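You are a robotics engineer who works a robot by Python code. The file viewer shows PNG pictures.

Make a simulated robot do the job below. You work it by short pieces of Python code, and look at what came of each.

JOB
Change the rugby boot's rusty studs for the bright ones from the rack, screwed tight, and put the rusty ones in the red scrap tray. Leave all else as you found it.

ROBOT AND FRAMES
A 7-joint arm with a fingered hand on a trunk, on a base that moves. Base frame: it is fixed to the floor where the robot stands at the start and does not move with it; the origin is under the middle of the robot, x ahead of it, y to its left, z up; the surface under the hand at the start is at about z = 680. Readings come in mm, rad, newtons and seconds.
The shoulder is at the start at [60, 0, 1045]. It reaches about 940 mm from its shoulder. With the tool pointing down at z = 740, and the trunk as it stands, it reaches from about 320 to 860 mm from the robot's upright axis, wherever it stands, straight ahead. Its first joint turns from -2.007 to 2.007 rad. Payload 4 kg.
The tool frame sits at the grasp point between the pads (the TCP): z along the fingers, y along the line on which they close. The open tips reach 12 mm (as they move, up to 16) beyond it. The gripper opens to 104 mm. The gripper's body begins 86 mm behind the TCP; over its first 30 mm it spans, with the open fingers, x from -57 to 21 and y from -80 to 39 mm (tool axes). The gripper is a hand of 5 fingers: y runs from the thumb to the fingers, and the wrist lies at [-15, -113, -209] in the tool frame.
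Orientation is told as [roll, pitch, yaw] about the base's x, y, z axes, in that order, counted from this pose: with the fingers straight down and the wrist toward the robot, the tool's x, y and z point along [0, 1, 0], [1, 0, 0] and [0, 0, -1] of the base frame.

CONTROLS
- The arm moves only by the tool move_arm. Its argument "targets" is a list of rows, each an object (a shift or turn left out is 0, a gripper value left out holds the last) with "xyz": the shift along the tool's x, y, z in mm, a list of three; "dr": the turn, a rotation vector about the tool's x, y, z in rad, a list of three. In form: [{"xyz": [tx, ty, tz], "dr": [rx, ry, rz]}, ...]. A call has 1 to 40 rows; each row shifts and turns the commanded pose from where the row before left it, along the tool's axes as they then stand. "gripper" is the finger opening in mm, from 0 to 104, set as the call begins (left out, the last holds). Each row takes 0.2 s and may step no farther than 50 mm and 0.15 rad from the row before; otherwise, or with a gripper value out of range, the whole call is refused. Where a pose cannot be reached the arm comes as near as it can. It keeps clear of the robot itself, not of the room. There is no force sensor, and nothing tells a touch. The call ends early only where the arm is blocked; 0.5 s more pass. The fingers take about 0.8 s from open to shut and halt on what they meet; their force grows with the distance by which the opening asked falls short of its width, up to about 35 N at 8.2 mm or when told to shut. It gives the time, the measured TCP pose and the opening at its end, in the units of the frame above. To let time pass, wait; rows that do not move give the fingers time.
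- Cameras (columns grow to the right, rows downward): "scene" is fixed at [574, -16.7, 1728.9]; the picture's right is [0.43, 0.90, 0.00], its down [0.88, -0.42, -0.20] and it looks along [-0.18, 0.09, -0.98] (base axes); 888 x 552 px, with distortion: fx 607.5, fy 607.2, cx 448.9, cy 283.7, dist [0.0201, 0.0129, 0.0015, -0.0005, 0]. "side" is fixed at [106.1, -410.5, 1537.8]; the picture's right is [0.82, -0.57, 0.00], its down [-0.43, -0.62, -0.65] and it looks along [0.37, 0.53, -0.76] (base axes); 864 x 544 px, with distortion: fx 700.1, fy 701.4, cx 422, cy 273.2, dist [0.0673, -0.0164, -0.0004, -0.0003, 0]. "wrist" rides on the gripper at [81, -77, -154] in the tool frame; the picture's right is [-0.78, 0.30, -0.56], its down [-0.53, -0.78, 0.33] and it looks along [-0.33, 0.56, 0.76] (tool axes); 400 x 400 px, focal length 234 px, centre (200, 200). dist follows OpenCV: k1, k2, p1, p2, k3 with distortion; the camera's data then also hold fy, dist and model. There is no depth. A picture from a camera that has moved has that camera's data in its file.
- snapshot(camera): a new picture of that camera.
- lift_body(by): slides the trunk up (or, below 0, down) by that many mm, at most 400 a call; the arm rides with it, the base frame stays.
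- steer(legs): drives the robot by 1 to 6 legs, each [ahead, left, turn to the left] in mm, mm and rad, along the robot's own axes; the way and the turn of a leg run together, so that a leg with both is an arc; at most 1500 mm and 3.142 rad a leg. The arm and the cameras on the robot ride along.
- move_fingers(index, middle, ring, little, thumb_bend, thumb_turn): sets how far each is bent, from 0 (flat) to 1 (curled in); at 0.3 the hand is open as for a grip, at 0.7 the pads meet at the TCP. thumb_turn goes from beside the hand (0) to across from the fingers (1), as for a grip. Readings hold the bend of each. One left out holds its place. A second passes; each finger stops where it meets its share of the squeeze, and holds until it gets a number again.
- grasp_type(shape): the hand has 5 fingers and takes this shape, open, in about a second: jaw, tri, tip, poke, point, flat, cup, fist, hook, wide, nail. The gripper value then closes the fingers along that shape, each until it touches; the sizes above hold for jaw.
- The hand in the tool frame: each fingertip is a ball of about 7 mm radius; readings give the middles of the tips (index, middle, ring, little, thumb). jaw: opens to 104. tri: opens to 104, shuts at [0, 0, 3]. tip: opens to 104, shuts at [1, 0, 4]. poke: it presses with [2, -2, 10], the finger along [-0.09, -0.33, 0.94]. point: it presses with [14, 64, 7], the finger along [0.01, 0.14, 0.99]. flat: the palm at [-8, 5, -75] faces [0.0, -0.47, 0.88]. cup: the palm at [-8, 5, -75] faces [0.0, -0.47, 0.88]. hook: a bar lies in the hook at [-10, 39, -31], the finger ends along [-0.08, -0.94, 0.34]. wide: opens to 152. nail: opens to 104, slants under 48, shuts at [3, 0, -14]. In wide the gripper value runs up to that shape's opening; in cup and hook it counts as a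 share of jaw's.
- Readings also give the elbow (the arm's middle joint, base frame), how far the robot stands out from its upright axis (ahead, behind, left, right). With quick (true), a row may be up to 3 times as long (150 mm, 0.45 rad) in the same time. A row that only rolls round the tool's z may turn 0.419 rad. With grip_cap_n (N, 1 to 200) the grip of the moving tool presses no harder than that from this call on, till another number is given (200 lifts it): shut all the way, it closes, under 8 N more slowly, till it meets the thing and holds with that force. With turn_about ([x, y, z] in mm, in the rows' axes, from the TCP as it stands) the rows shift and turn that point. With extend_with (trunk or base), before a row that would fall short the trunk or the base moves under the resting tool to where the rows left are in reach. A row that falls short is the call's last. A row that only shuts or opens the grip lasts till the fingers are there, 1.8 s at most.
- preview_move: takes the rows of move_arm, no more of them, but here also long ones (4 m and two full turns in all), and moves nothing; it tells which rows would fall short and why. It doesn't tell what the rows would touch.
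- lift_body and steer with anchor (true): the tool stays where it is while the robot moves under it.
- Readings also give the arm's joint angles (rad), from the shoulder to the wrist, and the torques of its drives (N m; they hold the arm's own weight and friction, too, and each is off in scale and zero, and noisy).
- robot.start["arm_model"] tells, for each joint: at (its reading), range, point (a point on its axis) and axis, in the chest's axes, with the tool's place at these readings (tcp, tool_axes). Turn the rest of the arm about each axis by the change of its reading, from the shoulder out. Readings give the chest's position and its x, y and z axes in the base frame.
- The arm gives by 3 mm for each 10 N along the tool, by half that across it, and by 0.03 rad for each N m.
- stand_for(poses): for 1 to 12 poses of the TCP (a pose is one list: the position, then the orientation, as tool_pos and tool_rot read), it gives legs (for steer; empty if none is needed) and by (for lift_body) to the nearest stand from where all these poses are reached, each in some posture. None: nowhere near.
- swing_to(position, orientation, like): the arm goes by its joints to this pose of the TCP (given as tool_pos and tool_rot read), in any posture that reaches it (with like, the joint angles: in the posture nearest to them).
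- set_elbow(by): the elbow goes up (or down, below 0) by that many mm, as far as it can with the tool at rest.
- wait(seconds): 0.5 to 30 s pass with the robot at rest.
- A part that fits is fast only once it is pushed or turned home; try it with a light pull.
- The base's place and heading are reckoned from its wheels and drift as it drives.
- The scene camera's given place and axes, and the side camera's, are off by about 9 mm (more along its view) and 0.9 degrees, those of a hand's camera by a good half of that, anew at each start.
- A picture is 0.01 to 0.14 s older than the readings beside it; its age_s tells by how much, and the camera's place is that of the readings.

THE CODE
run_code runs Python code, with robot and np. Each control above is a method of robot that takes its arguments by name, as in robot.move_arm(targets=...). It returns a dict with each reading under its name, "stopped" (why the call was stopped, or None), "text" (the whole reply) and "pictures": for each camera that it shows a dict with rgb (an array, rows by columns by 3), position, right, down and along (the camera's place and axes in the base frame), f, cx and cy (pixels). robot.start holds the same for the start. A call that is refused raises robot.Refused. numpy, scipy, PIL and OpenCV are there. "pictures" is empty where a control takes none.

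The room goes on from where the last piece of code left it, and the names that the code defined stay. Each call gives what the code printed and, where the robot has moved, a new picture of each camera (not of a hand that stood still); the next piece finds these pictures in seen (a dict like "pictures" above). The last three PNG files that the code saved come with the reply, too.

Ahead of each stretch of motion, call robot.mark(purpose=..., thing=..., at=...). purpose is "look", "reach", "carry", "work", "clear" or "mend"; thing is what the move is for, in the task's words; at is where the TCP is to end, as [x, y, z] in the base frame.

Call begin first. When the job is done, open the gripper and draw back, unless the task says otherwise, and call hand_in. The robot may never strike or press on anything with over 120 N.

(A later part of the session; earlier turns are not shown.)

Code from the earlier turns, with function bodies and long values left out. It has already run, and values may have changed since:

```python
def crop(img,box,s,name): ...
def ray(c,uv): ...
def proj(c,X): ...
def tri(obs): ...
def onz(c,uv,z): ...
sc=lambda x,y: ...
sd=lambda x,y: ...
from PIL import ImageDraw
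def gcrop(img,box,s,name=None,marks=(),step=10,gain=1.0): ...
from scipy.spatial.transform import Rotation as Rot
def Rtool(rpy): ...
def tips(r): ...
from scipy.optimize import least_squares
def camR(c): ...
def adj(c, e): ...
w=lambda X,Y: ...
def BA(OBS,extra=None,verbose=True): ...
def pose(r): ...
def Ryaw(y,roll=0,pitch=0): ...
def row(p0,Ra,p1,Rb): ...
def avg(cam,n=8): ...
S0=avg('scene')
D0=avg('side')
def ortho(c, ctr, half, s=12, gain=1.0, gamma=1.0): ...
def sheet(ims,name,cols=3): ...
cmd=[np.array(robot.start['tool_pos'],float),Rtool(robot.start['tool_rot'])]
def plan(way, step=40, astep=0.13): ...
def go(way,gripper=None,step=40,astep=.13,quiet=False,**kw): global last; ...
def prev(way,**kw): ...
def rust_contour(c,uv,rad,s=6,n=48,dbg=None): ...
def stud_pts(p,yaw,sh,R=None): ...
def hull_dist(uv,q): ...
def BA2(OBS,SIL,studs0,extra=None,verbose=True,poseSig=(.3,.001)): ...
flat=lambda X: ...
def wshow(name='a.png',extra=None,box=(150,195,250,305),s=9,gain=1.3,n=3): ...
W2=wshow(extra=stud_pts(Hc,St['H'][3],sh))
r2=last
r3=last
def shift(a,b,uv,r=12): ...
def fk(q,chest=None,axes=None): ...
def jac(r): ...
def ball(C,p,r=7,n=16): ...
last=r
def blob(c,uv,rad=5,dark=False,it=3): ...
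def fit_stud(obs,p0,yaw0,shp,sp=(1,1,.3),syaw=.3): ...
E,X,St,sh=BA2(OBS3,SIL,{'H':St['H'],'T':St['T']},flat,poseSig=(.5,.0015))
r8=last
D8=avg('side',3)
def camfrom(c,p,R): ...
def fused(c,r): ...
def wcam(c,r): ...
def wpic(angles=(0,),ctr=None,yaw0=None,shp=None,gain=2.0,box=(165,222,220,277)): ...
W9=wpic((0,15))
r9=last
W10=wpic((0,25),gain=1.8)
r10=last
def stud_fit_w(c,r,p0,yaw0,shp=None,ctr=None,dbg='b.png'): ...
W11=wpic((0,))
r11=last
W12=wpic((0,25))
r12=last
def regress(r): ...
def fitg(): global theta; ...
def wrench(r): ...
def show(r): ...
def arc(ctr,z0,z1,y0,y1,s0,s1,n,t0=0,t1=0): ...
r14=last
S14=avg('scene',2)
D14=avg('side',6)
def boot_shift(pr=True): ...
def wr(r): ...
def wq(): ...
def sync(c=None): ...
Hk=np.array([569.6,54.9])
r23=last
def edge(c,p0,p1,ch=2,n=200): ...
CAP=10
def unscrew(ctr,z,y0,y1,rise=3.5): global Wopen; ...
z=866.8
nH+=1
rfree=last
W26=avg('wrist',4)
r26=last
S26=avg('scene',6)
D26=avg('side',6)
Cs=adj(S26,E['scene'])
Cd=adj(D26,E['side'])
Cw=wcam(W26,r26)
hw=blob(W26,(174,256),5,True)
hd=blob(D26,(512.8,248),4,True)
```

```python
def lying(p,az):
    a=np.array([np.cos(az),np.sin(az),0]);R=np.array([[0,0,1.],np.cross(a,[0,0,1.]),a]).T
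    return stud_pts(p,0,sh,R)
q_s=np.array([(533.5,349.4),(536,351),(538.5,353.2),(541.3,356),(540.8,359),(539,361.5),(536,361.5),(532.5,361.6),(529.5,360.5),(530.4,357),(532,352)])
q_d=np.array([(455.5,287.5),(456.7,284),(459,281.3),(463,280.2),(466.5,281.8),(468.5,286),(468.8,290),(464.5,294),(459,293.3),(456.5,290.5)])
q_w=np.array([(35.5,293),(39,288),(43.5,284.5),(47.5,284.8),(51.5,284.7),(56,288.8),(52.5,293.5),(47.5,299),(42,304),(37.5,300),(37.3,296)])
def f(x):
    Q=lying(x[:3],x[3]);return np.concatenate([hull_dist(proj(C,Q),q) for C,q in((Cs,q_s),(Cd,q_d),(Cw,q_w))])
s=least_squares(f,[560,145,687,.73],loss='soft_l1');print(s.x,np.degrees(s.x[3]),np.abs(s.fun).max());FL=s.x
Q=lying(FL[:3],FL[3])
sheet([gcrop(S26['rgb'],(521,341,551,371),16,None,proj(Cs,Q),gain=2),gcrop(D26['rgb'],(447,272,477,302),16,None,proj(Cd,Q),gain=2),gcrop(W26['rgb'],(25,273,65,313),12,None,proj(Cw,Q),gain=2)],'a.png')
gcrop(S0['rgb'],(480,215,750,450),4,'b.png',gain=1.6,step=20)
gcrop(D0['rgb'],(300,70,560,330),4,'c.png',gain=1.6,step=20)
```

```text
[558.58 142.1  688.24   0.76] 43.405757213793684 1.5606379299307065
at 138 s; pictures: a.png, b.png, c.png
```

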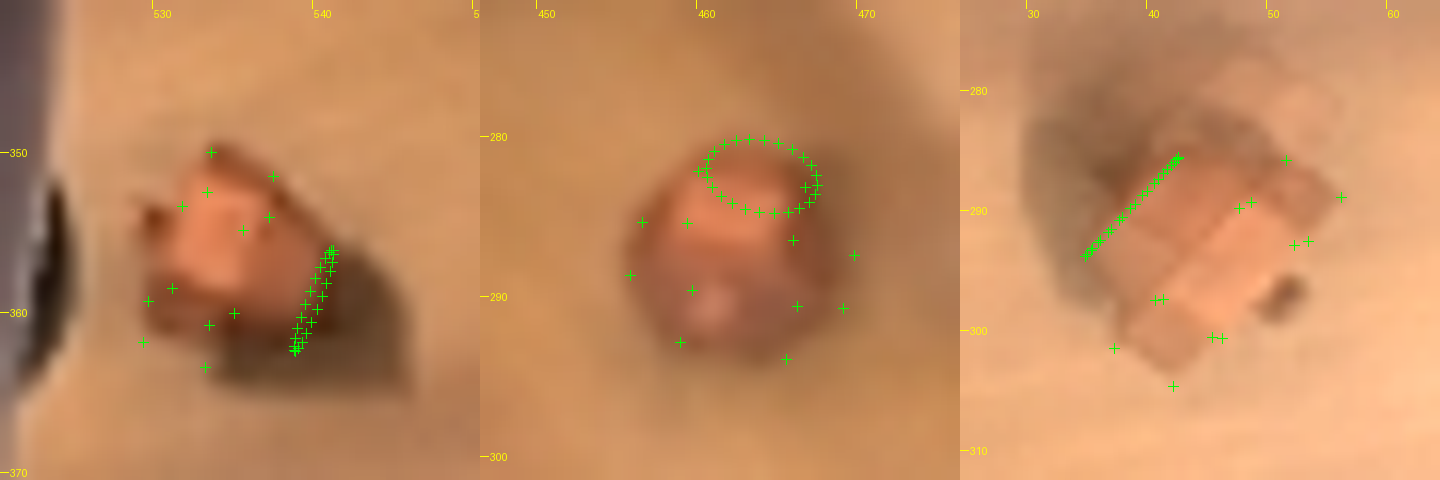

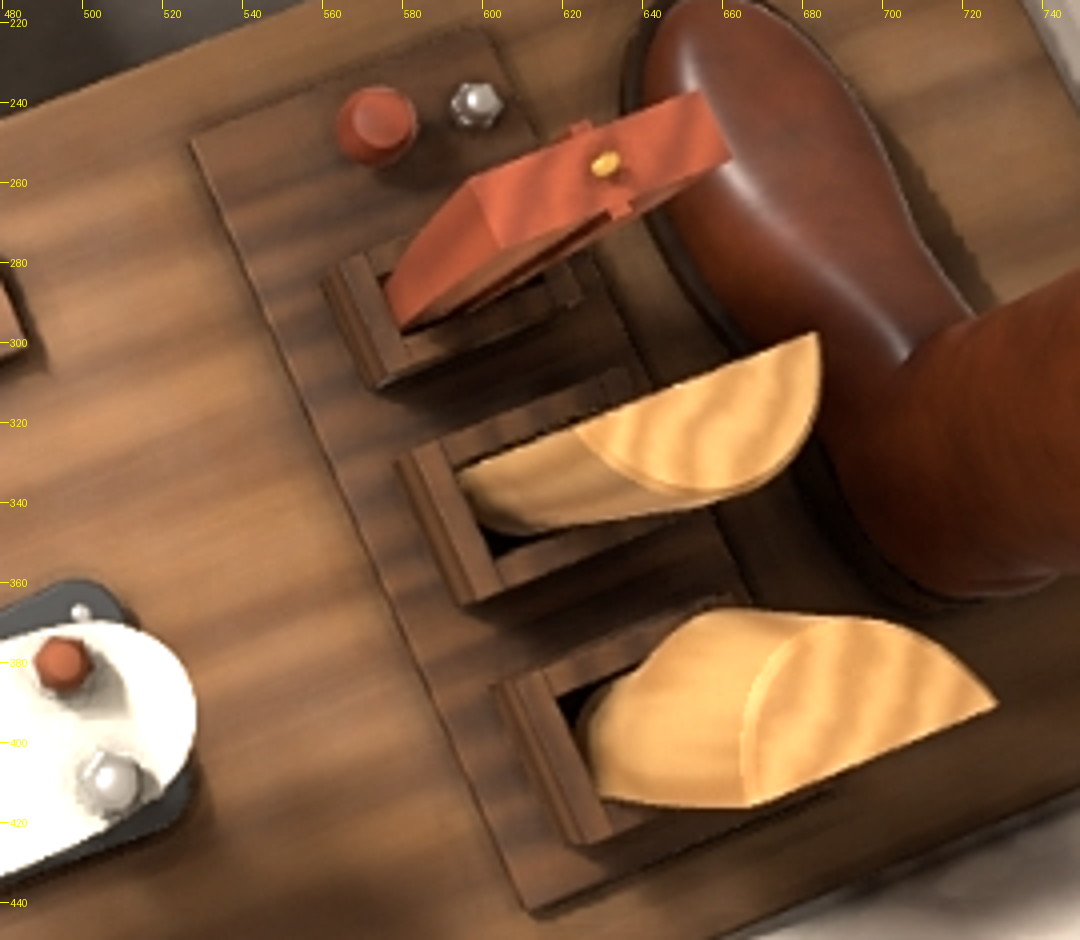

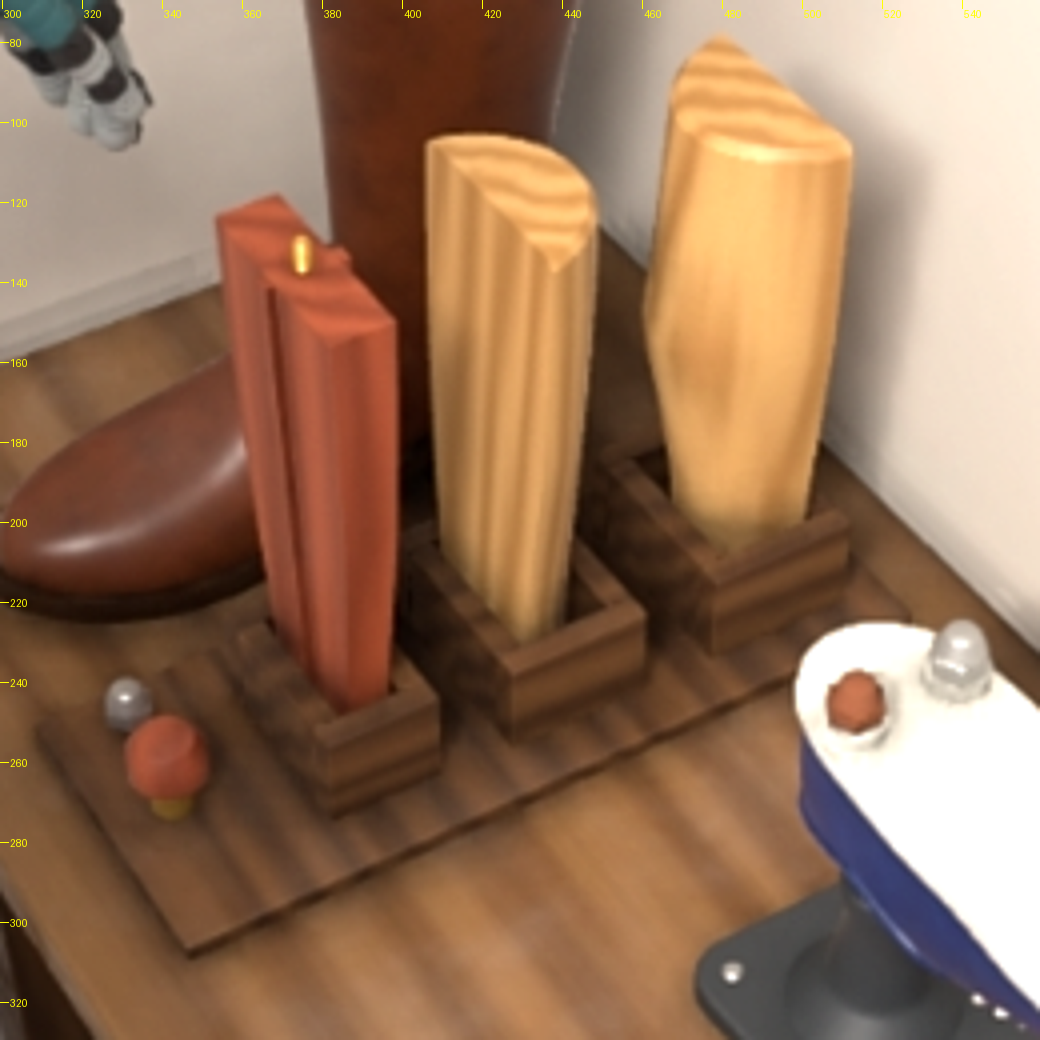

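```python
Cs0=adj(S0,E['scene']);Cd0=adj(D0,E['side'])
for k,(a,b) in dict(rA=((597,259.8),(382.8,155.5)),rB=((605.3,276.5),(398.3,150)),rC=((662.8,254.3),(369,118.5)),rD=((654.8,237.3),(354,124)),
 t2a=((623.3,321.3),(438.5,137.3)),t2b=((683.8,297.5),(406.5,105.8)),t3a=((666.5,416),(512.5,106.5)),t3b=((728.8,390.5),(480,78.5)),box1=((565.3,280),(381,254)),
 knobtop=((575,245),(343,257))).items(): print(k,*tri([(Cs0,a),(Cd0,b)]))
print('sole',[onz(Cs0,uv,851)[:2] for uv in((528,392),(520,376),(503,370),(524,409),(505,421),(470,378),(455,446))])
print('toe',[onz(Cs0,uv,868)[:2] for uv in((332,458),(340,475),(370,487),(345,430),(400,397),(420,474))])
print('plate',[onz(Cd0,uv,690)[:2] for uv in((474,312),(585,440),(600,444),(635,422),(634,412))])
HAND=[((0,20,3),8),((3,32,-10),9),((6,42,-28),10),((10,33,-50),10),((13,20,-72),12),
((-8,30,-35),10),((-25,27,-40),10),((-42,22,-46),10),((-8,18,-72),12),((-28,14,-76),12),((-47,5,-82),12),
((-8,-4,-46),8),((-25,-7,-55),8),((-37,-8,-60),8),
((-42,-25,-100),15),((-40,-55,-122),17),((-15,-10,-92),20),((-15,-45,-115),24),((5,-20,-95),17),((-15,-75,-145),32),((-15,-98,-180),38),((-15,-113,-209),48),
((0,-20,3),8),((0,-30,-18),11),((0,-42,-45),13),((2,-52,-72),18),((3,-60,-98),22),
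((84,-82,-161),22),((60,-88,-165),8),((35,-92,-170),8)]
HP=np.array([h[0] for h in HAND],float);HR=np.array([h[1] for h in HAND],float)
def overlay(c,C,p,R,box,s):
    im=gcrop(c['rgb'],box,s,None,gain=1.3,step=50);d=ImageDraw.Draw(im);Wp=p+HP@R.T;uv=proj(C,Wp)
    for (u,v),w,rr in zip(uv,Wp,HR):
        k=rr*C['f']/((w-C['position'])@C['along'])*s;x=(u-box[0]+.5)*s;y=(v-box[1]+.5)*s;d.ellipse([x-k,y-k,x+k,y+k],outline='lime')
    return im
sheet([overlay(D8,Cd0,*pose(r8),(440,20,660,290),3),overlay(D14,Cd0,*pose(r14),(380,20,600,290),3),overlay(S14,Cs0,*pose(r14),(420,190,640,460),3)],'a.png')
```

```text
rA [484.76 238.48 928.85] [0.2, 0.2]
rB [509.28 238.13 927.03] [0.5, 0.5]
rC [514.85 321.81 925.34] [0.2, 0.2]
rD [490.23 323.09 925.86] [0.5, 0.5]
t2a [571.68 231.64 924.45] [0.9, 0.9]
t2b [577.41 319.08 922.63] [0.4, 0.4]
t3a [698.97 223.34 926.58] [0.1, 0.1]
t3b [705.89 310.17 923.6 ] [0.9, 0.9]
box1 [472.11 239.78 738.51] [0.6, 0.6]
knobtop [425.96 284.77 721.45] [1.9, 1.9]
sole [array([602.03,  89.23]), array([577.7 ,  89.03]), array([560.16,  71.27]), array([620.24,  73.84]), array([623.48,  42.98]), array([550.41,  24.8 ]), array([624.02, -33.33])]
toe [array([ 566.65, -187.06]), array([ 591.03, -185.99]), array([ 621.85, -156.39]), array([ 540.94, -157.28]), array([533.03, -72.9 ]), array([635.28, -90.2 ])]
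plate [array([545.43,  95.71]), array([ 535.12, -157.32]), array([ 547.26, -172.66]), array([ 608.58, -175.95]), array([ 618.62, -164.55])]
at 138 s; pictures: a.png
```

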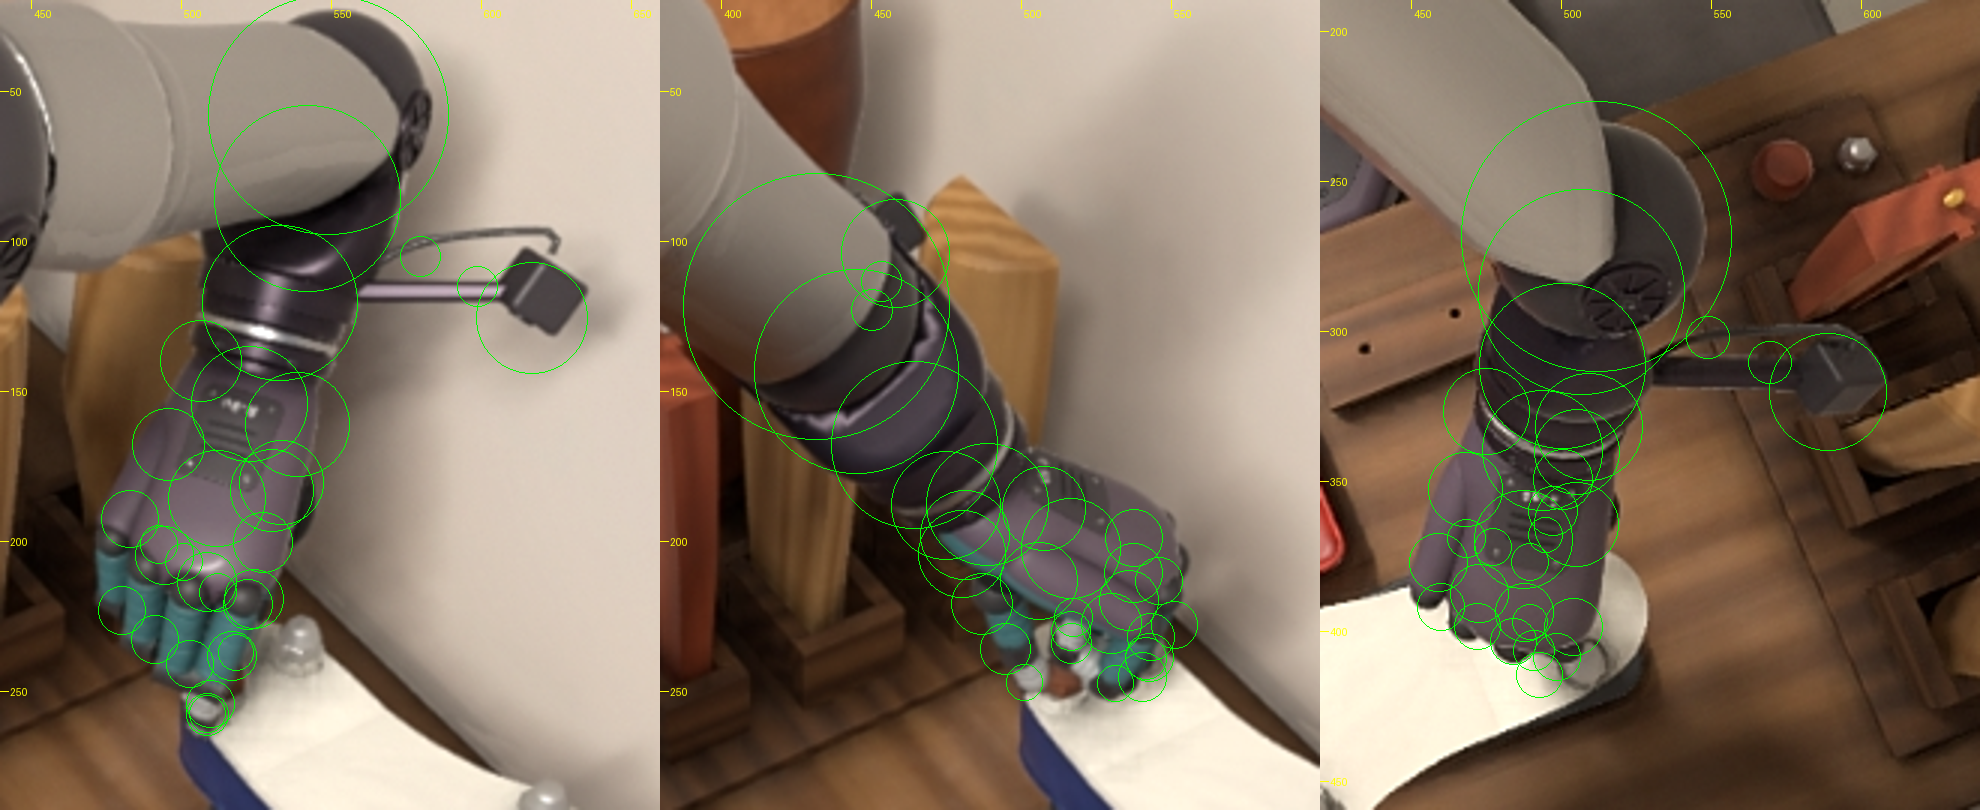

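```python
HP[5]=(-8,29,-26);HP[6]=(-26,25,-31);HP[7]=(-43,20,-39);HP[27]=(84,-84,-166);HR[27]=21
def sbox(Q,lo,hi):
    d=np.maximum(np.array(lo)-Q,Q-np.array(hi));return np.linalg.norm(np.maximum(d,0),axis=1)+np.minimum(d.max(1),0)
def scap(Q,a,b,r,z0,z1):
    a=np.array(a,float);b=np.array(b,float);t=np.clip((Q[:,:2]-a)@(b-a)/max((b-a)@(b-a),1e-9),0,1)
    d=np.stack([np.linalg.norm(Q[:,:2]-a-t[:,None]*(b-a),axis=1)-r,np.maximum(z0-Q[:,2],Q[:,2]-z1)],1)
    return np.linalg.norm(np.maximum(d,0),axis=1)+np.minimum(d.max(1),0)
OB={'heel':lambda Q:scap(Q,(590,52),(586,-30),40,760,853),'toe':lambda Q:scap(Q,(585,-70),(584,-140),53,800,870),
'plate':lambda Q:sbox(Q,(533,-177,670),(643,97,691)),'post1':lambda Q:scap(Q,(592,45),(592,45),33,690,780),'post2':lambda Q:scap(Q,(578,-135),(578,-135),30,690,810),
'red':lambda Q:sbox(Q,(482,237,680),(517,324,936)),'tree2':lambda Q:sbox(Q,(570,230,680),(620,320,926)),'tree3':lambda Q:sbox(Q,(650,222,680),(707,312,927)),
'boxes':lambda Q:sbox(Q,(471,222,680),(720,322,739)),'knob':lambda Q:scap(Q,(425,285),(425,285),18,685,723),
'tall':lambda Q:scap(Q,(660,428),(660,428),66,680,985),'tallfoot':lambda Q:scap(Q,(480,425),(660,428),48,680,770),
'rack':lambda Q:sbox(Q,(388,-2,670),(446,118,696)),'wall':lambda Q:762-Q[:,0],'studs':lambda Q:np.minimum.reduce([scap(Q,c,c,11,850,z) for c,z in(((612,52),878),((553,-84),896),((556,-145),896),((617,-88),896))])}
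def clear(p,R,skip=(),HPx=None,table=True):
    Q=p+(HP if HPx is None else HPx)@R.T;out={}
    for k,fn in OB.items():
        if k in skip: continue
        d=fn(Q)-HR;out[k]=(round(float(d.min()),1),int(d.argmin()))
    if table:
        d=Q[:,2]-680-HR;d[[0,1,22,23]]=99;out['table']=(round(float(d.min()),1),int(d.argmin()))
    return sorted(out.items(),key=lambda t:t[1][0])[:3]
def Rlean(yaw,lean=0,pitch=0):
    # lean>0: the wrist tips toward the tool's -x; pitch>0: the wrist tips toward the tool's -y
    return Ryaw(np.radians(yaw))@Rot.from_rotvec([0,np.radians(lean),0]).as_matrix()@Rot.from_rotvec([-np.radians(pitch),0,0]).as_matrix()
print(Rlean(0,20)@[0,0,-100],Rlean(0,0,20)@[0,0,-100])
ax=np.array([np.cos(FL[3]),np.sin(FL[3]),0]);G=FL[:3]+3.6*ax;print(G)
for yaw in(-47,-35,-20):
    for lean in(15,20,25,30):
        R=Rlean(yaw,lean);p=np.array([G[0],G[1],687])-R@[0,-.5,3.7];print(yaw,lean,clear(p,R))
```

```text
[  0.   -34.2   93.97] [-34.2    0.    93.97]
[561.2  144.57 688.24]
-47 15 [('red', (-5.3, 27)), ('plate', (13.5, 6)), ('tree2', (17.5, 27))]
-47 20 [('red', (-3.7, 27)), ('plate', (10.2, 6)), ('heel', (17.7, 8))]
-47 25 [('plate', (6.5, 7)), ('red', (7.3, 27)), ('table', (17.5, 6))]
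-47 30 [('plate', (1.5, 7)), ('table', (12.5, 7)), ('heel', (16.6, 4))]
-35 15 [('red', (-7.0, 27)), ('heel', (11.5, 9)), ('plate', (13.3, 6))]
-35 20 [('red', (6.4, 27)), ('plate', (10.0, 6)), ('heel', (11.7, 9))]
-35 25 [('plate', (6.5, 7)), ('heel', (10.9, 8)), ('table', (17.5, 6))]
-35 30 [('plate', (1.5, 7)), ('heel', (11.0, 8)), ('table', (12.5, 7))]
-20 15 [('heel', (1.5, 9)), ('red', (7.9, 27)), ('post1', (9.3, 7))]
-20 20 [('heel', (0.7, 9)), ('post1', (7.9, 7)), ('plate', (10.3, 6))]
-20 25 [('heel', (2.8, 9)), ('plate', (6.5, 7)), ('post1', (6.8, 7))]
-20 30 [('plate', (1.5, 7)), ('heel', (4.3, 8)), ('post1', (6.0, 7))]
at 138 s; pictures: none, as the robot has not moved
```

```python
res=[]
for yaw in(-55,-47,-40,-33):
    for lean in(10,15,18,21,24):
        for pitch in(0,8,12,16):
            R=Rlean(yaw,lean,pitch);p=np.array([G[0],G[1],687.3+16*np.sin(np.radians(pitch))])-R@[0,-.5,3.7];c=clear(p,R);res.append((c[0][1][0],yaw,lean,pitch,c))
for x in sorted(res,key=lambda t:-t[0])[:12]: print(x[1:])
```

```text
(-33, 21, 0, [('plate', (9.6, 6)), ('heel', (10.1, 9)), ('red', (11.2, 27))])
(-40, 24, 0, [('plate', (7.6, 6)), ('red', (11.8, 27)), ('heel', (13.6, 8))])
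(-33, 24, 0, [('plate', (7.5, 6)), ('heel', (10.0, 8)), ('post1', (17.4, 7))])
(-55, 15, 0, [('tree2', (5.2, 27)), ('red', (5.8, 28)), ('plate', (14.0, 1))])
(-47, 24, 0, [('red', (5.1, 27)), ('plate', (7.7, 6)), ('heel', (17.7, 8))])
(-40, 21, 0, [('red', (4.3, 27)), ('plate', (9.6, 6)), ('heel', (14.0, 8))])
(-33, 18, 0, [('red', (2.9, 27)), ('heel', (9.7, 9)), ('plate', (11.6, 6))])
(-33, 24, 8, [('red', (2.7, 27)), ('plate', (12.3, 7)), ('heel', (18.8, 8))])
(-47, 10, 0, [('red', (2.3, 28)), ('tree2', (5.8, 27)), ('plate', (17.0, 6))])
(-55, 18, 0, [('red', (-0.5, 27)), ('plate', (12.2, 6)), ('tree2', (13.2, 27))])
(-55, 24, 0, [('red', (-1.2, 27)), ('plate', (8.1, 6)), ('table', (18.4, 6))])
(-47, 21, 0, [('red', (-1.6, 27)), ('plate', (9.8, 6)), ('heel', (17.7, 8))])
at 138 s; pictures: none, as the robot has not moved
```

```python
ims=[]
for c,r in((W9,r9),(W10,r10),(W12,r12),(W11,r11),(W2,r2)):
    C=wcam(c,r);u,v=proj(C,X['loose1'])[0];print(u,v)
    ims.append(gcrop(c['rgb'],(int(u)-14,int(v)-14,int(u)+14,int(v)+14),14,None,proj(C,[[605.6,-217,680],[605.6,-217,690],[605.6,-217,700]]),gain=1.6))
sheet(ims,'a.png')
Gc=FL[:3]+7*ax
for yaw in(25,35,43):
    for lean in(-10,-15,-20,-25):
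        R=Rlean(yaw,lean);p=np.array([Gc[0],Gc[1],688])-R@[0,-.5,3.7];print(yaw,lean,clear(p,R))
R=Rlean(40,-18);p=np.array([Gc[0],Gc[1],688])-R@[0,-.5,3.7]
prev([([520,110,910],Rlean(0,-5)),([500,135,820],Rlean(30,-15)),(p+[0,0,50],R),(p,R)])
```

```text
93.82886354223882 104.99398318188082
89.57467444074807 99.77135155868345
115.50061712577777 106.21372251318006
11.443118595997305 98.62885999559275
163.93203070873182 126.31387525947538
25 -10 [('heel', (17.2, 10)), ('red', (26.7, 27)), ('table', (28.2, 2))]
25 -15 [('heel', (25.1, 10)), ('table', (27.1, 2)), ('red', (27.4, 27))]
25 -20 [('boxes', (23.5, 4)), ('table', (25.7, 2)), ('tree2', (28.1, 4))]
25 -25 [('boxes', (17.4, 4)), ('tree2', (23.3, 4)), ('table', (24.2, 2))]
35 -10 [('heel', (15.0, 14)), ('table', (28.2, 2)), ('plate', (29.5, 23))]
35 -15 [('heel', (24.6, 14)), ('boxes', (26.6, 3)), ('table', (27.1, 2))]
35 -20 [('boxes', (23.1, 3)), ('table', (25.7, 2)), ('tree2', (29.7, 4))]
35 -25 [('boxes', (18.0, 4)), ('table', (24.2, 2)), ('tree2', (26.4, 4))]
43 -10 [('heel', (12.4, 14)), ('plate', (26.4, 23)), ('boxes', (27.8, 2))]
43 -15 [('heel', (21.6, 14)), ('boxes', (25.0, 3)), ('table', (27.1, 2))]
43 -20 [('boxes', (21.9, 3)), ('table', (25.7, 2)), ('plate', (28.3, 23))]
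43 -25 [('boxes', (19.0, 3)), ('table', (24.2, 2)), ('tree2', (27.2, 3))]
15 every row is in reach
fingertips at the last pose, as now bent (base frame): [[566.0, 152.0, 688.0], [556.0, 151.0, 740.0], [562.0, 139.0, 752.0], [567.0, 132.0, 762.0], [558.0, 143.0, 689.0]]
at 138 s; pictures: scene, wrist, side, a.png
```

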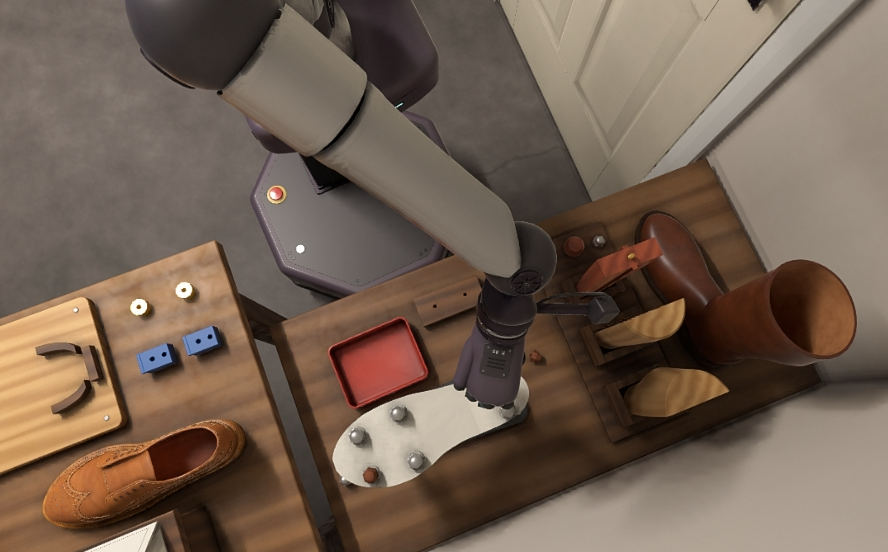

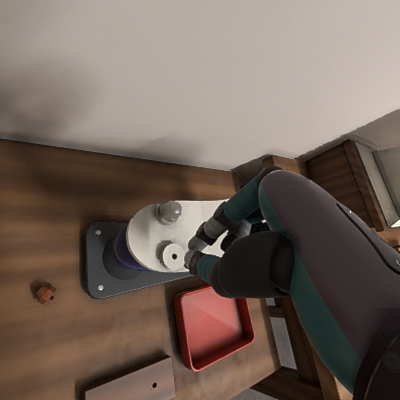

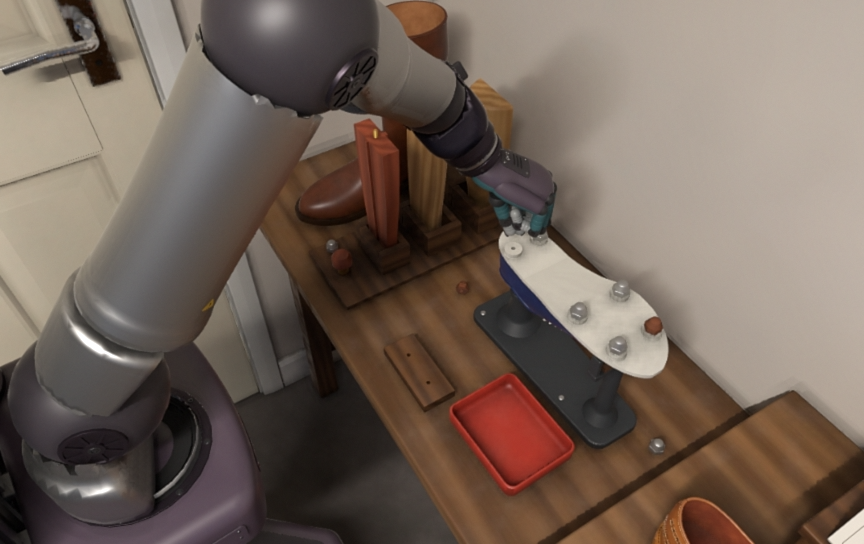

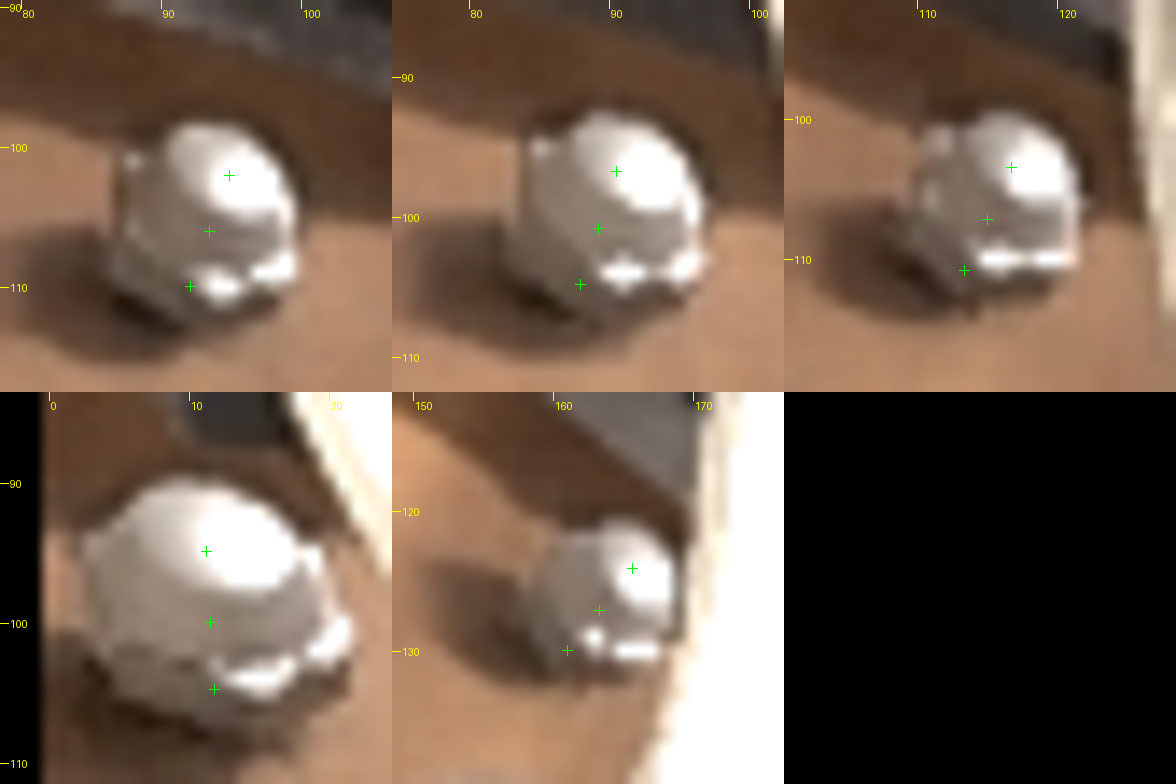

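```python
def pathclear(way,skip=(),n=8,table=True):
    p,R=cmd
    for wp in way:
        rv=Rot.from_matrix(R.T@wp[1]).as_rotvec();worst=None
        for t in np.linspace(0,1,n+1)[1:]:
            c=clear(p+(np.array(wp[0])-p)*t,R@Rot.from_rotvec(rv*t).as_matrix(),skip,table=table)[0]
            if worst is None or c[1][0]<worst[1][1][0]: worst=(round(t,2),c)
        print('  seg',np.array(wp[0]).round(),worst);p,R=np.array(wp[0],float),wp[1]
Gc=FL[:3]+5.5*ax;Rg=Rlean(43,-16);pg=np.array([Gc[0],Gc[1],688])-Rg@[0,-.5,3.7]
way=[([545,105,910],Rlean(-5,-4)),([535,150,860],Rlean(30,-12)),(pg+[-12,8,90],Rg),(pg+[-3,2,30],Rg)]
pathclear(way+[(pg,Rg)]);prev(way+[(pg,Rg)])
```

```text
seg [545 105 910] (np.float64(0.12), ('studs', (15.7, 0)))
  seg [535 150 860] (np.float64(1.0), ('tree2', (38.9, 3)))
  seg [550. 155. 782.] (np.float64(1.0), ('tree2', (26.5, 2)))
  seg [559. 149. 722.] (np.float64(1.0), ('boxes', (25.4, 2)))
  seg [562. 147. 692.] (np.float64(1.0), ('heel', (23.0, 14)))
16 every row is in reach
fingertips at the last pose, as now bent (base frame): [[565.0, 152.0, 688.0], [556.0, 148.0, 740.0], [563.0, 136.0, 752.0], [568.0, 129.0, 762.0], [558.0, 142.0, 689.0]]
at 138 s; pictures: scene, wrist, side
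```

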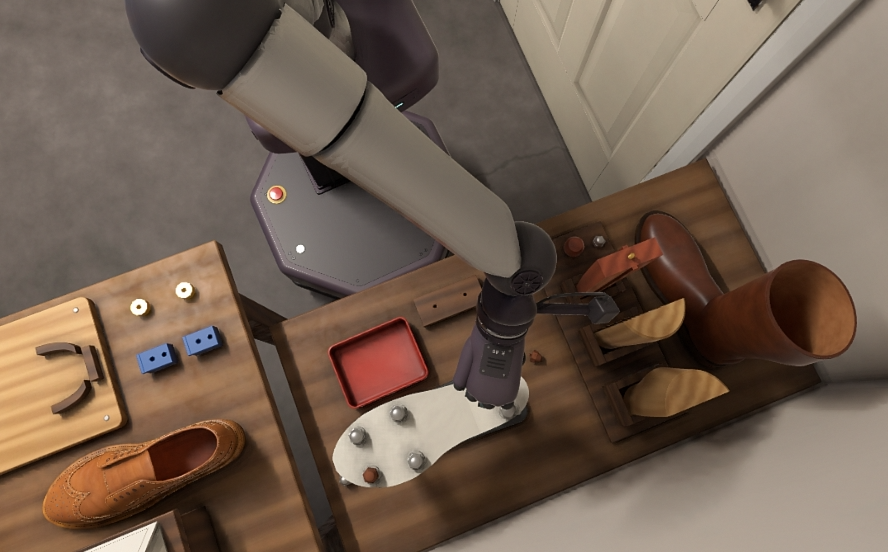

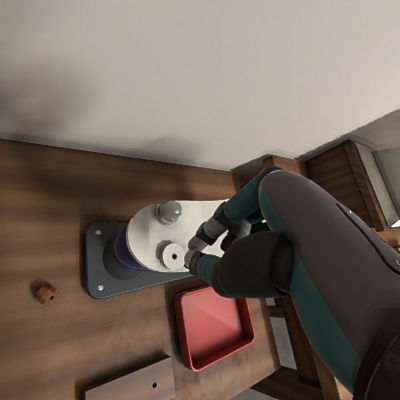

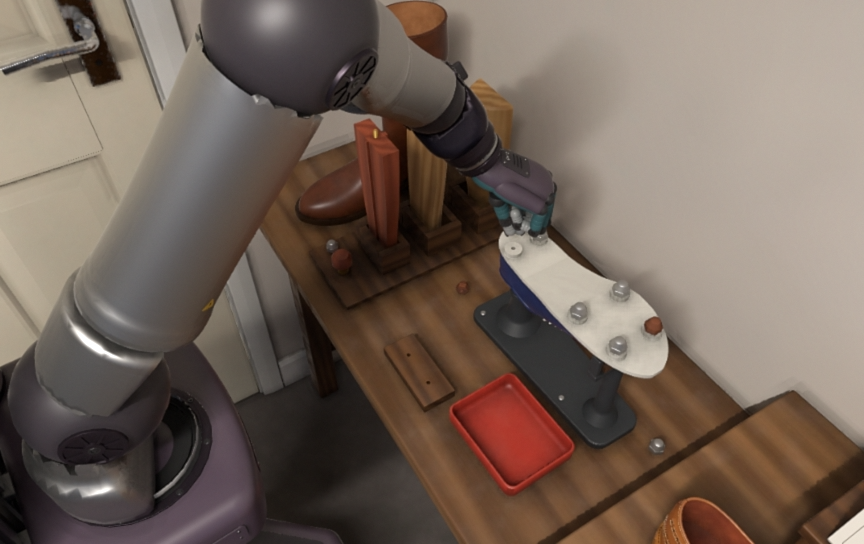

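```python
robot.mark(purpose='mend',thing='fallen rusty stud',at=[float(v) for v in pg])
r=go(way,gripper=33,step=32,astep=.12)
W27=avg('wrist',3);r27=last;Cw=wcam(W27,r27)
u,v=proj(Cw,Gc)[0].astype(int)
sheet([gcrop(W27['rgb'],(u-25,v-25,u+25,v+25),14,None,gain=1.6),gcrop(W27['rgb'],(u-25,v-25,u+25,v+25),14,None,proj(Cw,lying(FL[:3],FL[3])),gain=1.6)],'a.png')
```

```text
t 142.1 pos [559.4, 151.4, 721.5] yaw 42.7 w 32.3 stop None
  meas-cmd(tool) [ 1.64  1.76 -0.4 ] [ 3.   0.1 -5.5] tips [-0.1, 23.7, 3.4] [0.0, -24.2, 2.9]
   F(tool) [-1.7  1.8  2.7]  Tz(up) 0.15 res [-0.1  0.1 -0.1  0.2 -0.1 -0.   0. ] q [0.353, 1.14, 0.761, 1.869, 0.665, -0.504, -1.749]
wrist diff 1.8746791666666667
at 142 s; pictures: scene, wrist, side, a.png
```

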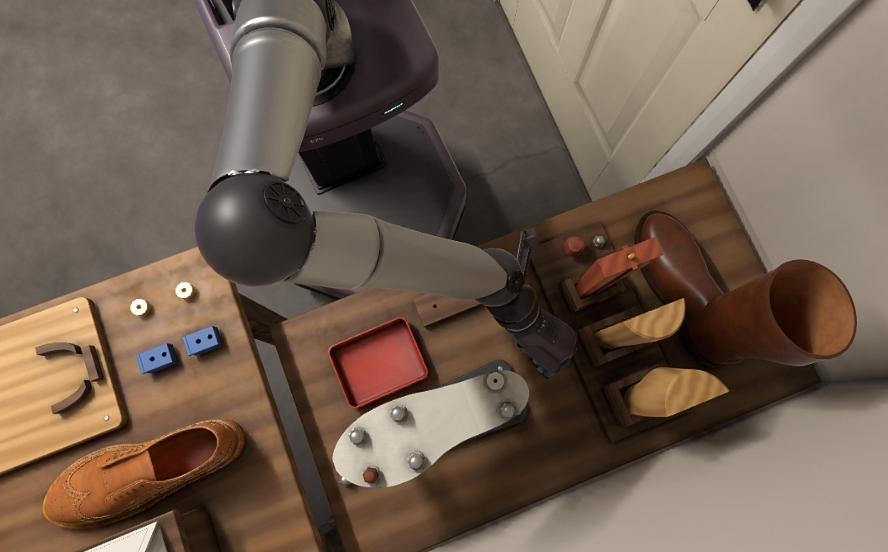

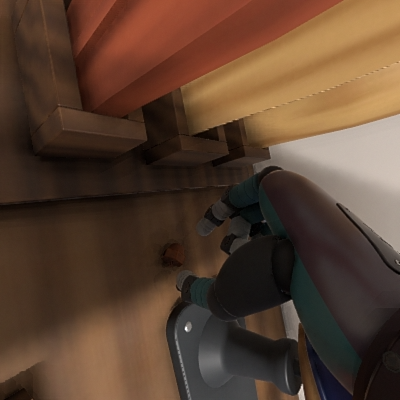

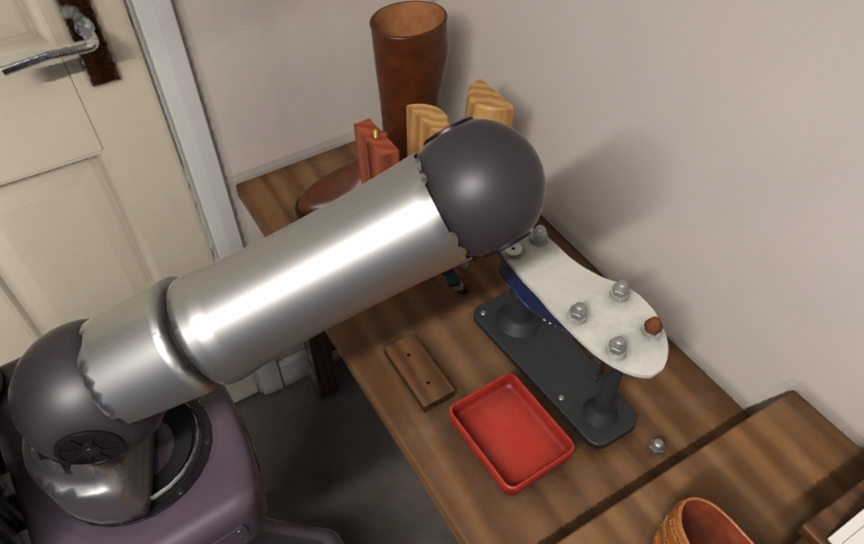

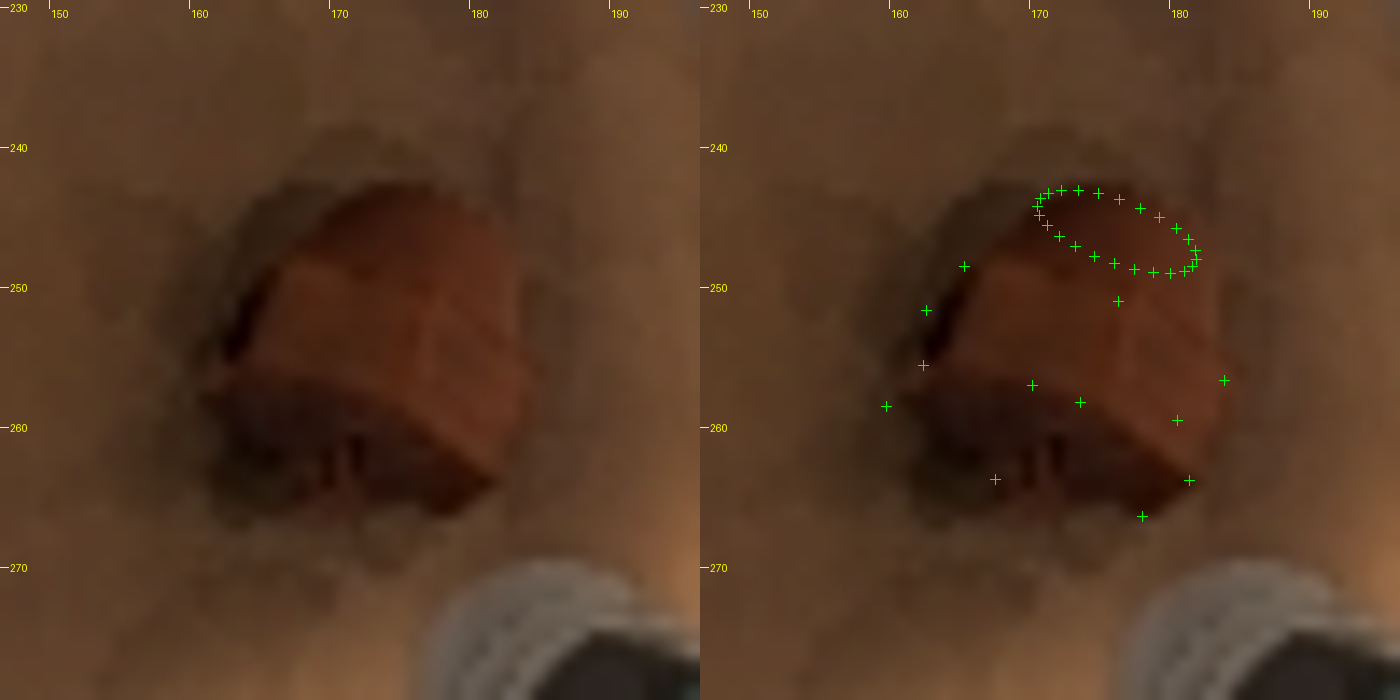

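```python
S27=avg('scene',3);print('socket by scene',onz(adj(S27,E['scene']),blob(S27,(495.3,381),3,True),856.4))
sync(W27)
TIPM=np.array([-.5,-.5,3.5])
pg=np.array([Gc[0],Gc[1],688.3])-Rg@TIPM
r=go([(pg+[0,0,8],Rg,12),(pg,Rg,5)])
W28=avg('wrist',2);r28=last;Cw=wcam(W28,r28);p,R=fused(W28,r28);print('stud centre in tool',R.T@(np.array([Gc[0],Gc[1],688.3])-p))
gcrop(W28['rgb'],(165,215,225,295),10,'a.png',proj(Cw,np.vstack([lying(FL[:3],FL[3]),FL[:3]-4*ax])),gain=1.9)
```

```text
scene diff 0.7991884547591069
socket by scene [568.22  54.24 856.4 ]
sync [ 0.61  1.98 -0.07] [ 2.8 -0.  -5.2]
t 143.3 pos [561.4, 146.9, 693.0] yaw 42.7 w 32.5 stop None
  meas-cmd(tool) [-0.31 -0.66 -1.45] [ 3.   0.1 -5.5] tips [0.4, 22.9, 4.6] [0.4, -24.8, 3.1]
   F(tool) [-0.6  2.8  6.7]  Tz(up) 0.22 res [-0.9 -0.9 -0.6 -0.   0.  -0.  -0. ] q [0.36, 1.227, 0.747, 1.834, 0.578, -0.525, -1.723]
wrist diff 0.8600666666666666
stud centre in tool [0.38 0.2  4.32]
at 143 s; pictures: scene, wrist, side, a.png
```

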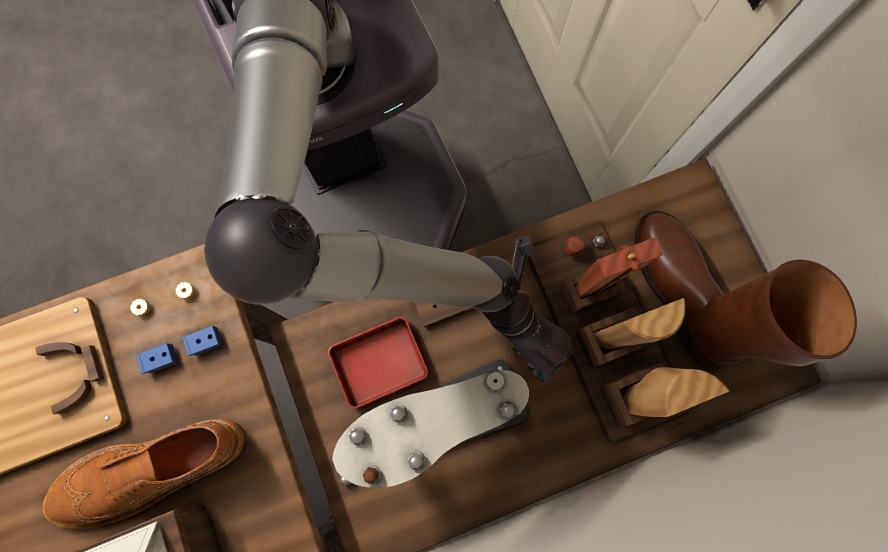

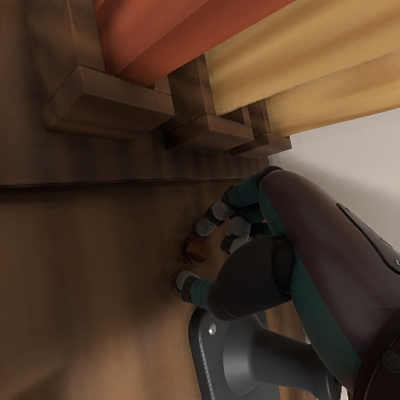

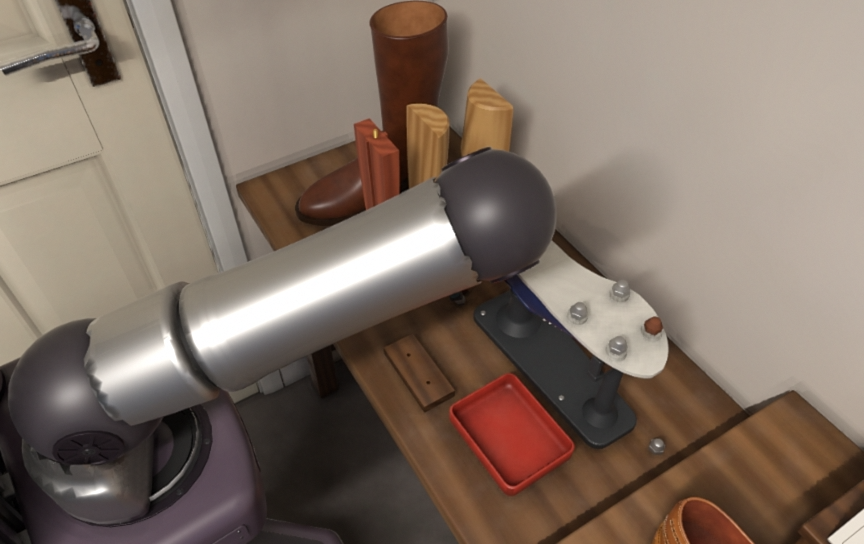

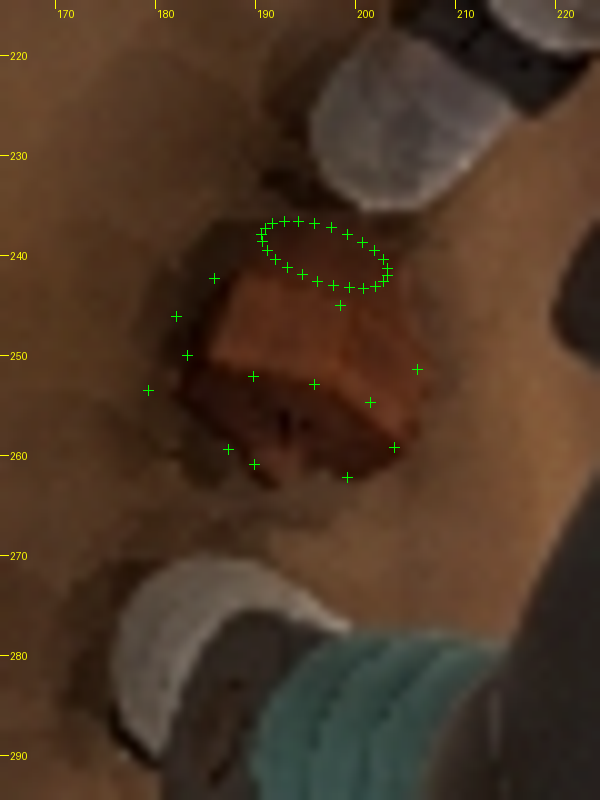

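```python
r=go([(cmd[0]+Rg@[-.3,1.0,0]+[0,0,.5],Rg)],gripper=0,grip_cap_n=4)
a=wq();print(r['bend'])
r=go([(cmd[0]+[0,0,24],Rg,8)]);print(r['bend'])
sheet([a,wq()],'a.png')
```

```text
t 144.1 pos [562.1, 147.1, 693.3] yaw 42.7 w 13.8 stop None
  meas-cmd(tool) [-0.27 -1.02 -1.16] [ 2.3 -0.6 -5.5] tips [-0.2, 17.3, 5.1] [0.1, -17.9, 3.6]
   F(tool) [-0.2  0.9  7.5]  Tz(up) 0.18 res [-0.4  0.1 -0.   0.2 -0.  -0.1 -0. ] q [0.363, 1.229, 0.752, 1.831, 0.585, -0.525, -1.735]
[0.61, 0.93, 0.95, 0.96, 0.64, 1.0]
t 145.3 pos [561.9, 146.0, 717.1] yaw 42.7 w 14.8 stop None
  meas-cmd(tool) [-0.87 -1.91 -0.79] [ 3.   0.1 -5.5] tips [-0.3, 16.5, 5.5] [-0.5, -17.2, 2.7]
   F(tool) [-0.9  0.6  1.4]  Tz(up) 0.25 res [-1.1 -1.1 -0.7 -0.   0.  -0.  -0. ] q [0.36, 1.148, 0.752, 1.862, 0.644, -0.496, -1.74]
[0.62, 0.97, 0.99, 0.99, 0.63, 1.0]
at 145 s; pictures: scene, wrist, side, a.png
```

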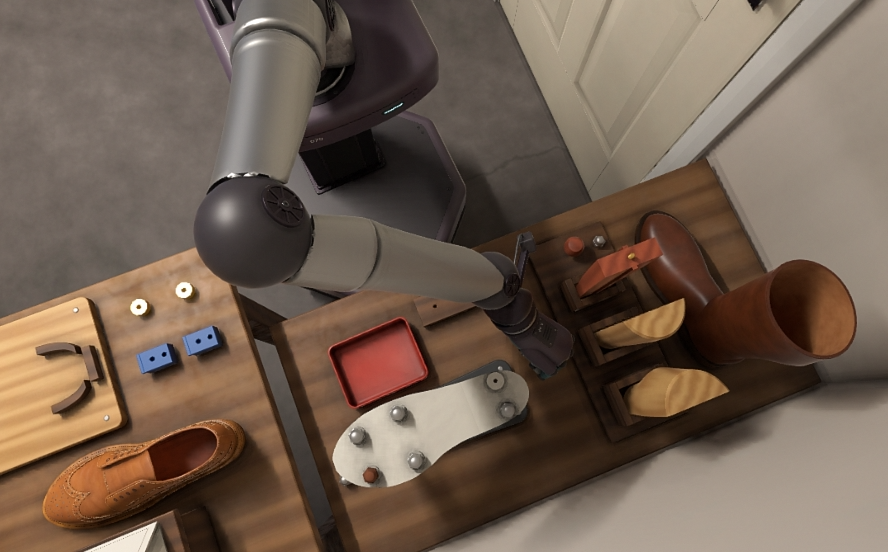

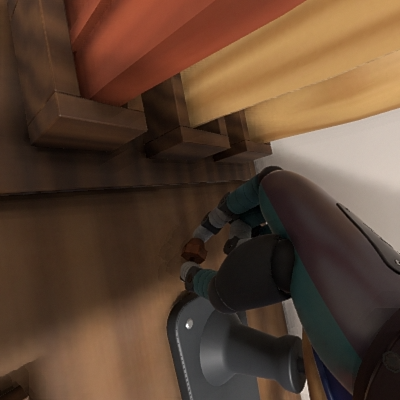

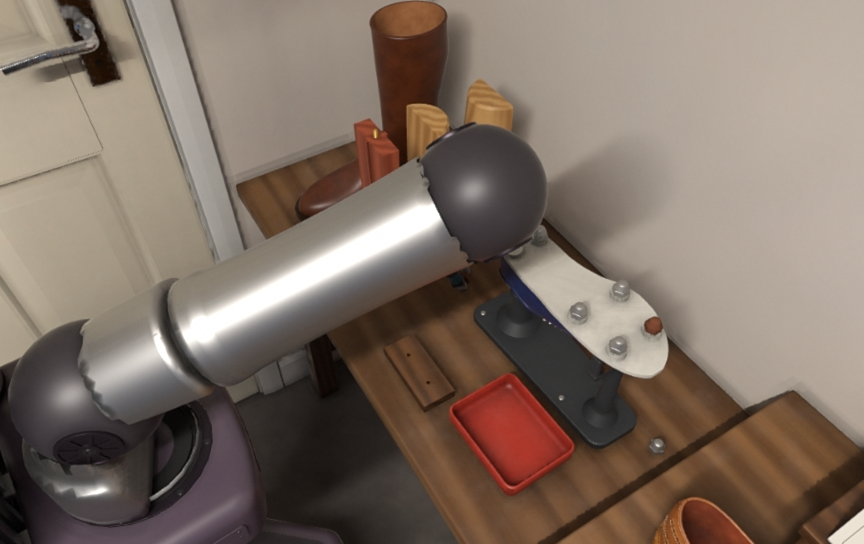

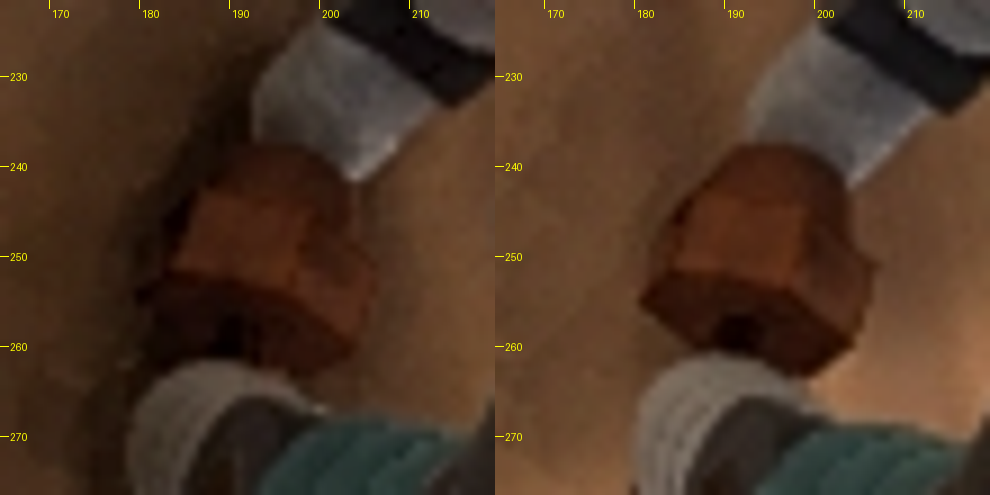

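```python
way=[([520,140,745],Rlean(35,-13)),([470,90,755],Rlean(22,-7)),([455,-20,750],Rlean(8,0)),([455,-68,725],Rlean(0,0)),([455,-70,699],Rlean(0,0),13)]
pathclear(way)
robot.mark(purpose='carry',thing='rusty stud',at=[455,-70,699])
r=go(way,step=30,astep=.1)
W29=avg('wrist',2);gcrop(W29['rgb'],(140,200,250,310),8,'a.png',gain=1.5)
```

```text
seg [520 140 745] (np.float64(0.12), ('heel', (24.9, 14)))
  seg [470  90 755] (np.float64(0.38), ('heel', (22.9, 7)))
  seg [455 -20 750] (np.float64(0.5), ('heel', (39.0, 2)))
  seg [455 -68 725] (np.float64(0.38), ('heel', (39.7, 2)))
  seg [455 -70 699] (np.float64(1.0), ('table', (35.0, 5)))
t 149.3 pos [452.3, -69.3, 699.6] yaw -0.1 w 14.8 stop None
  meas-cmd(tool) [ 0.7 -2.7 -0.6] [ 3. -1. -2.] tips [-0.3, 16.5, 5.5] [-0.5, -17.2, 2.7]
   F(tool) [0.3 2.4 3.8]  Tz(up) 0.03 res [-0.5 -1.4 -0.3 -0.3  0.1  0.1 -0. ] q [1.079, 1.22, 0.803, 2.187, 0.408, -0.649, -1.3]
wrist diff 4.65655625
at 149 s; pictures: scene, wrist, side, a.png
```

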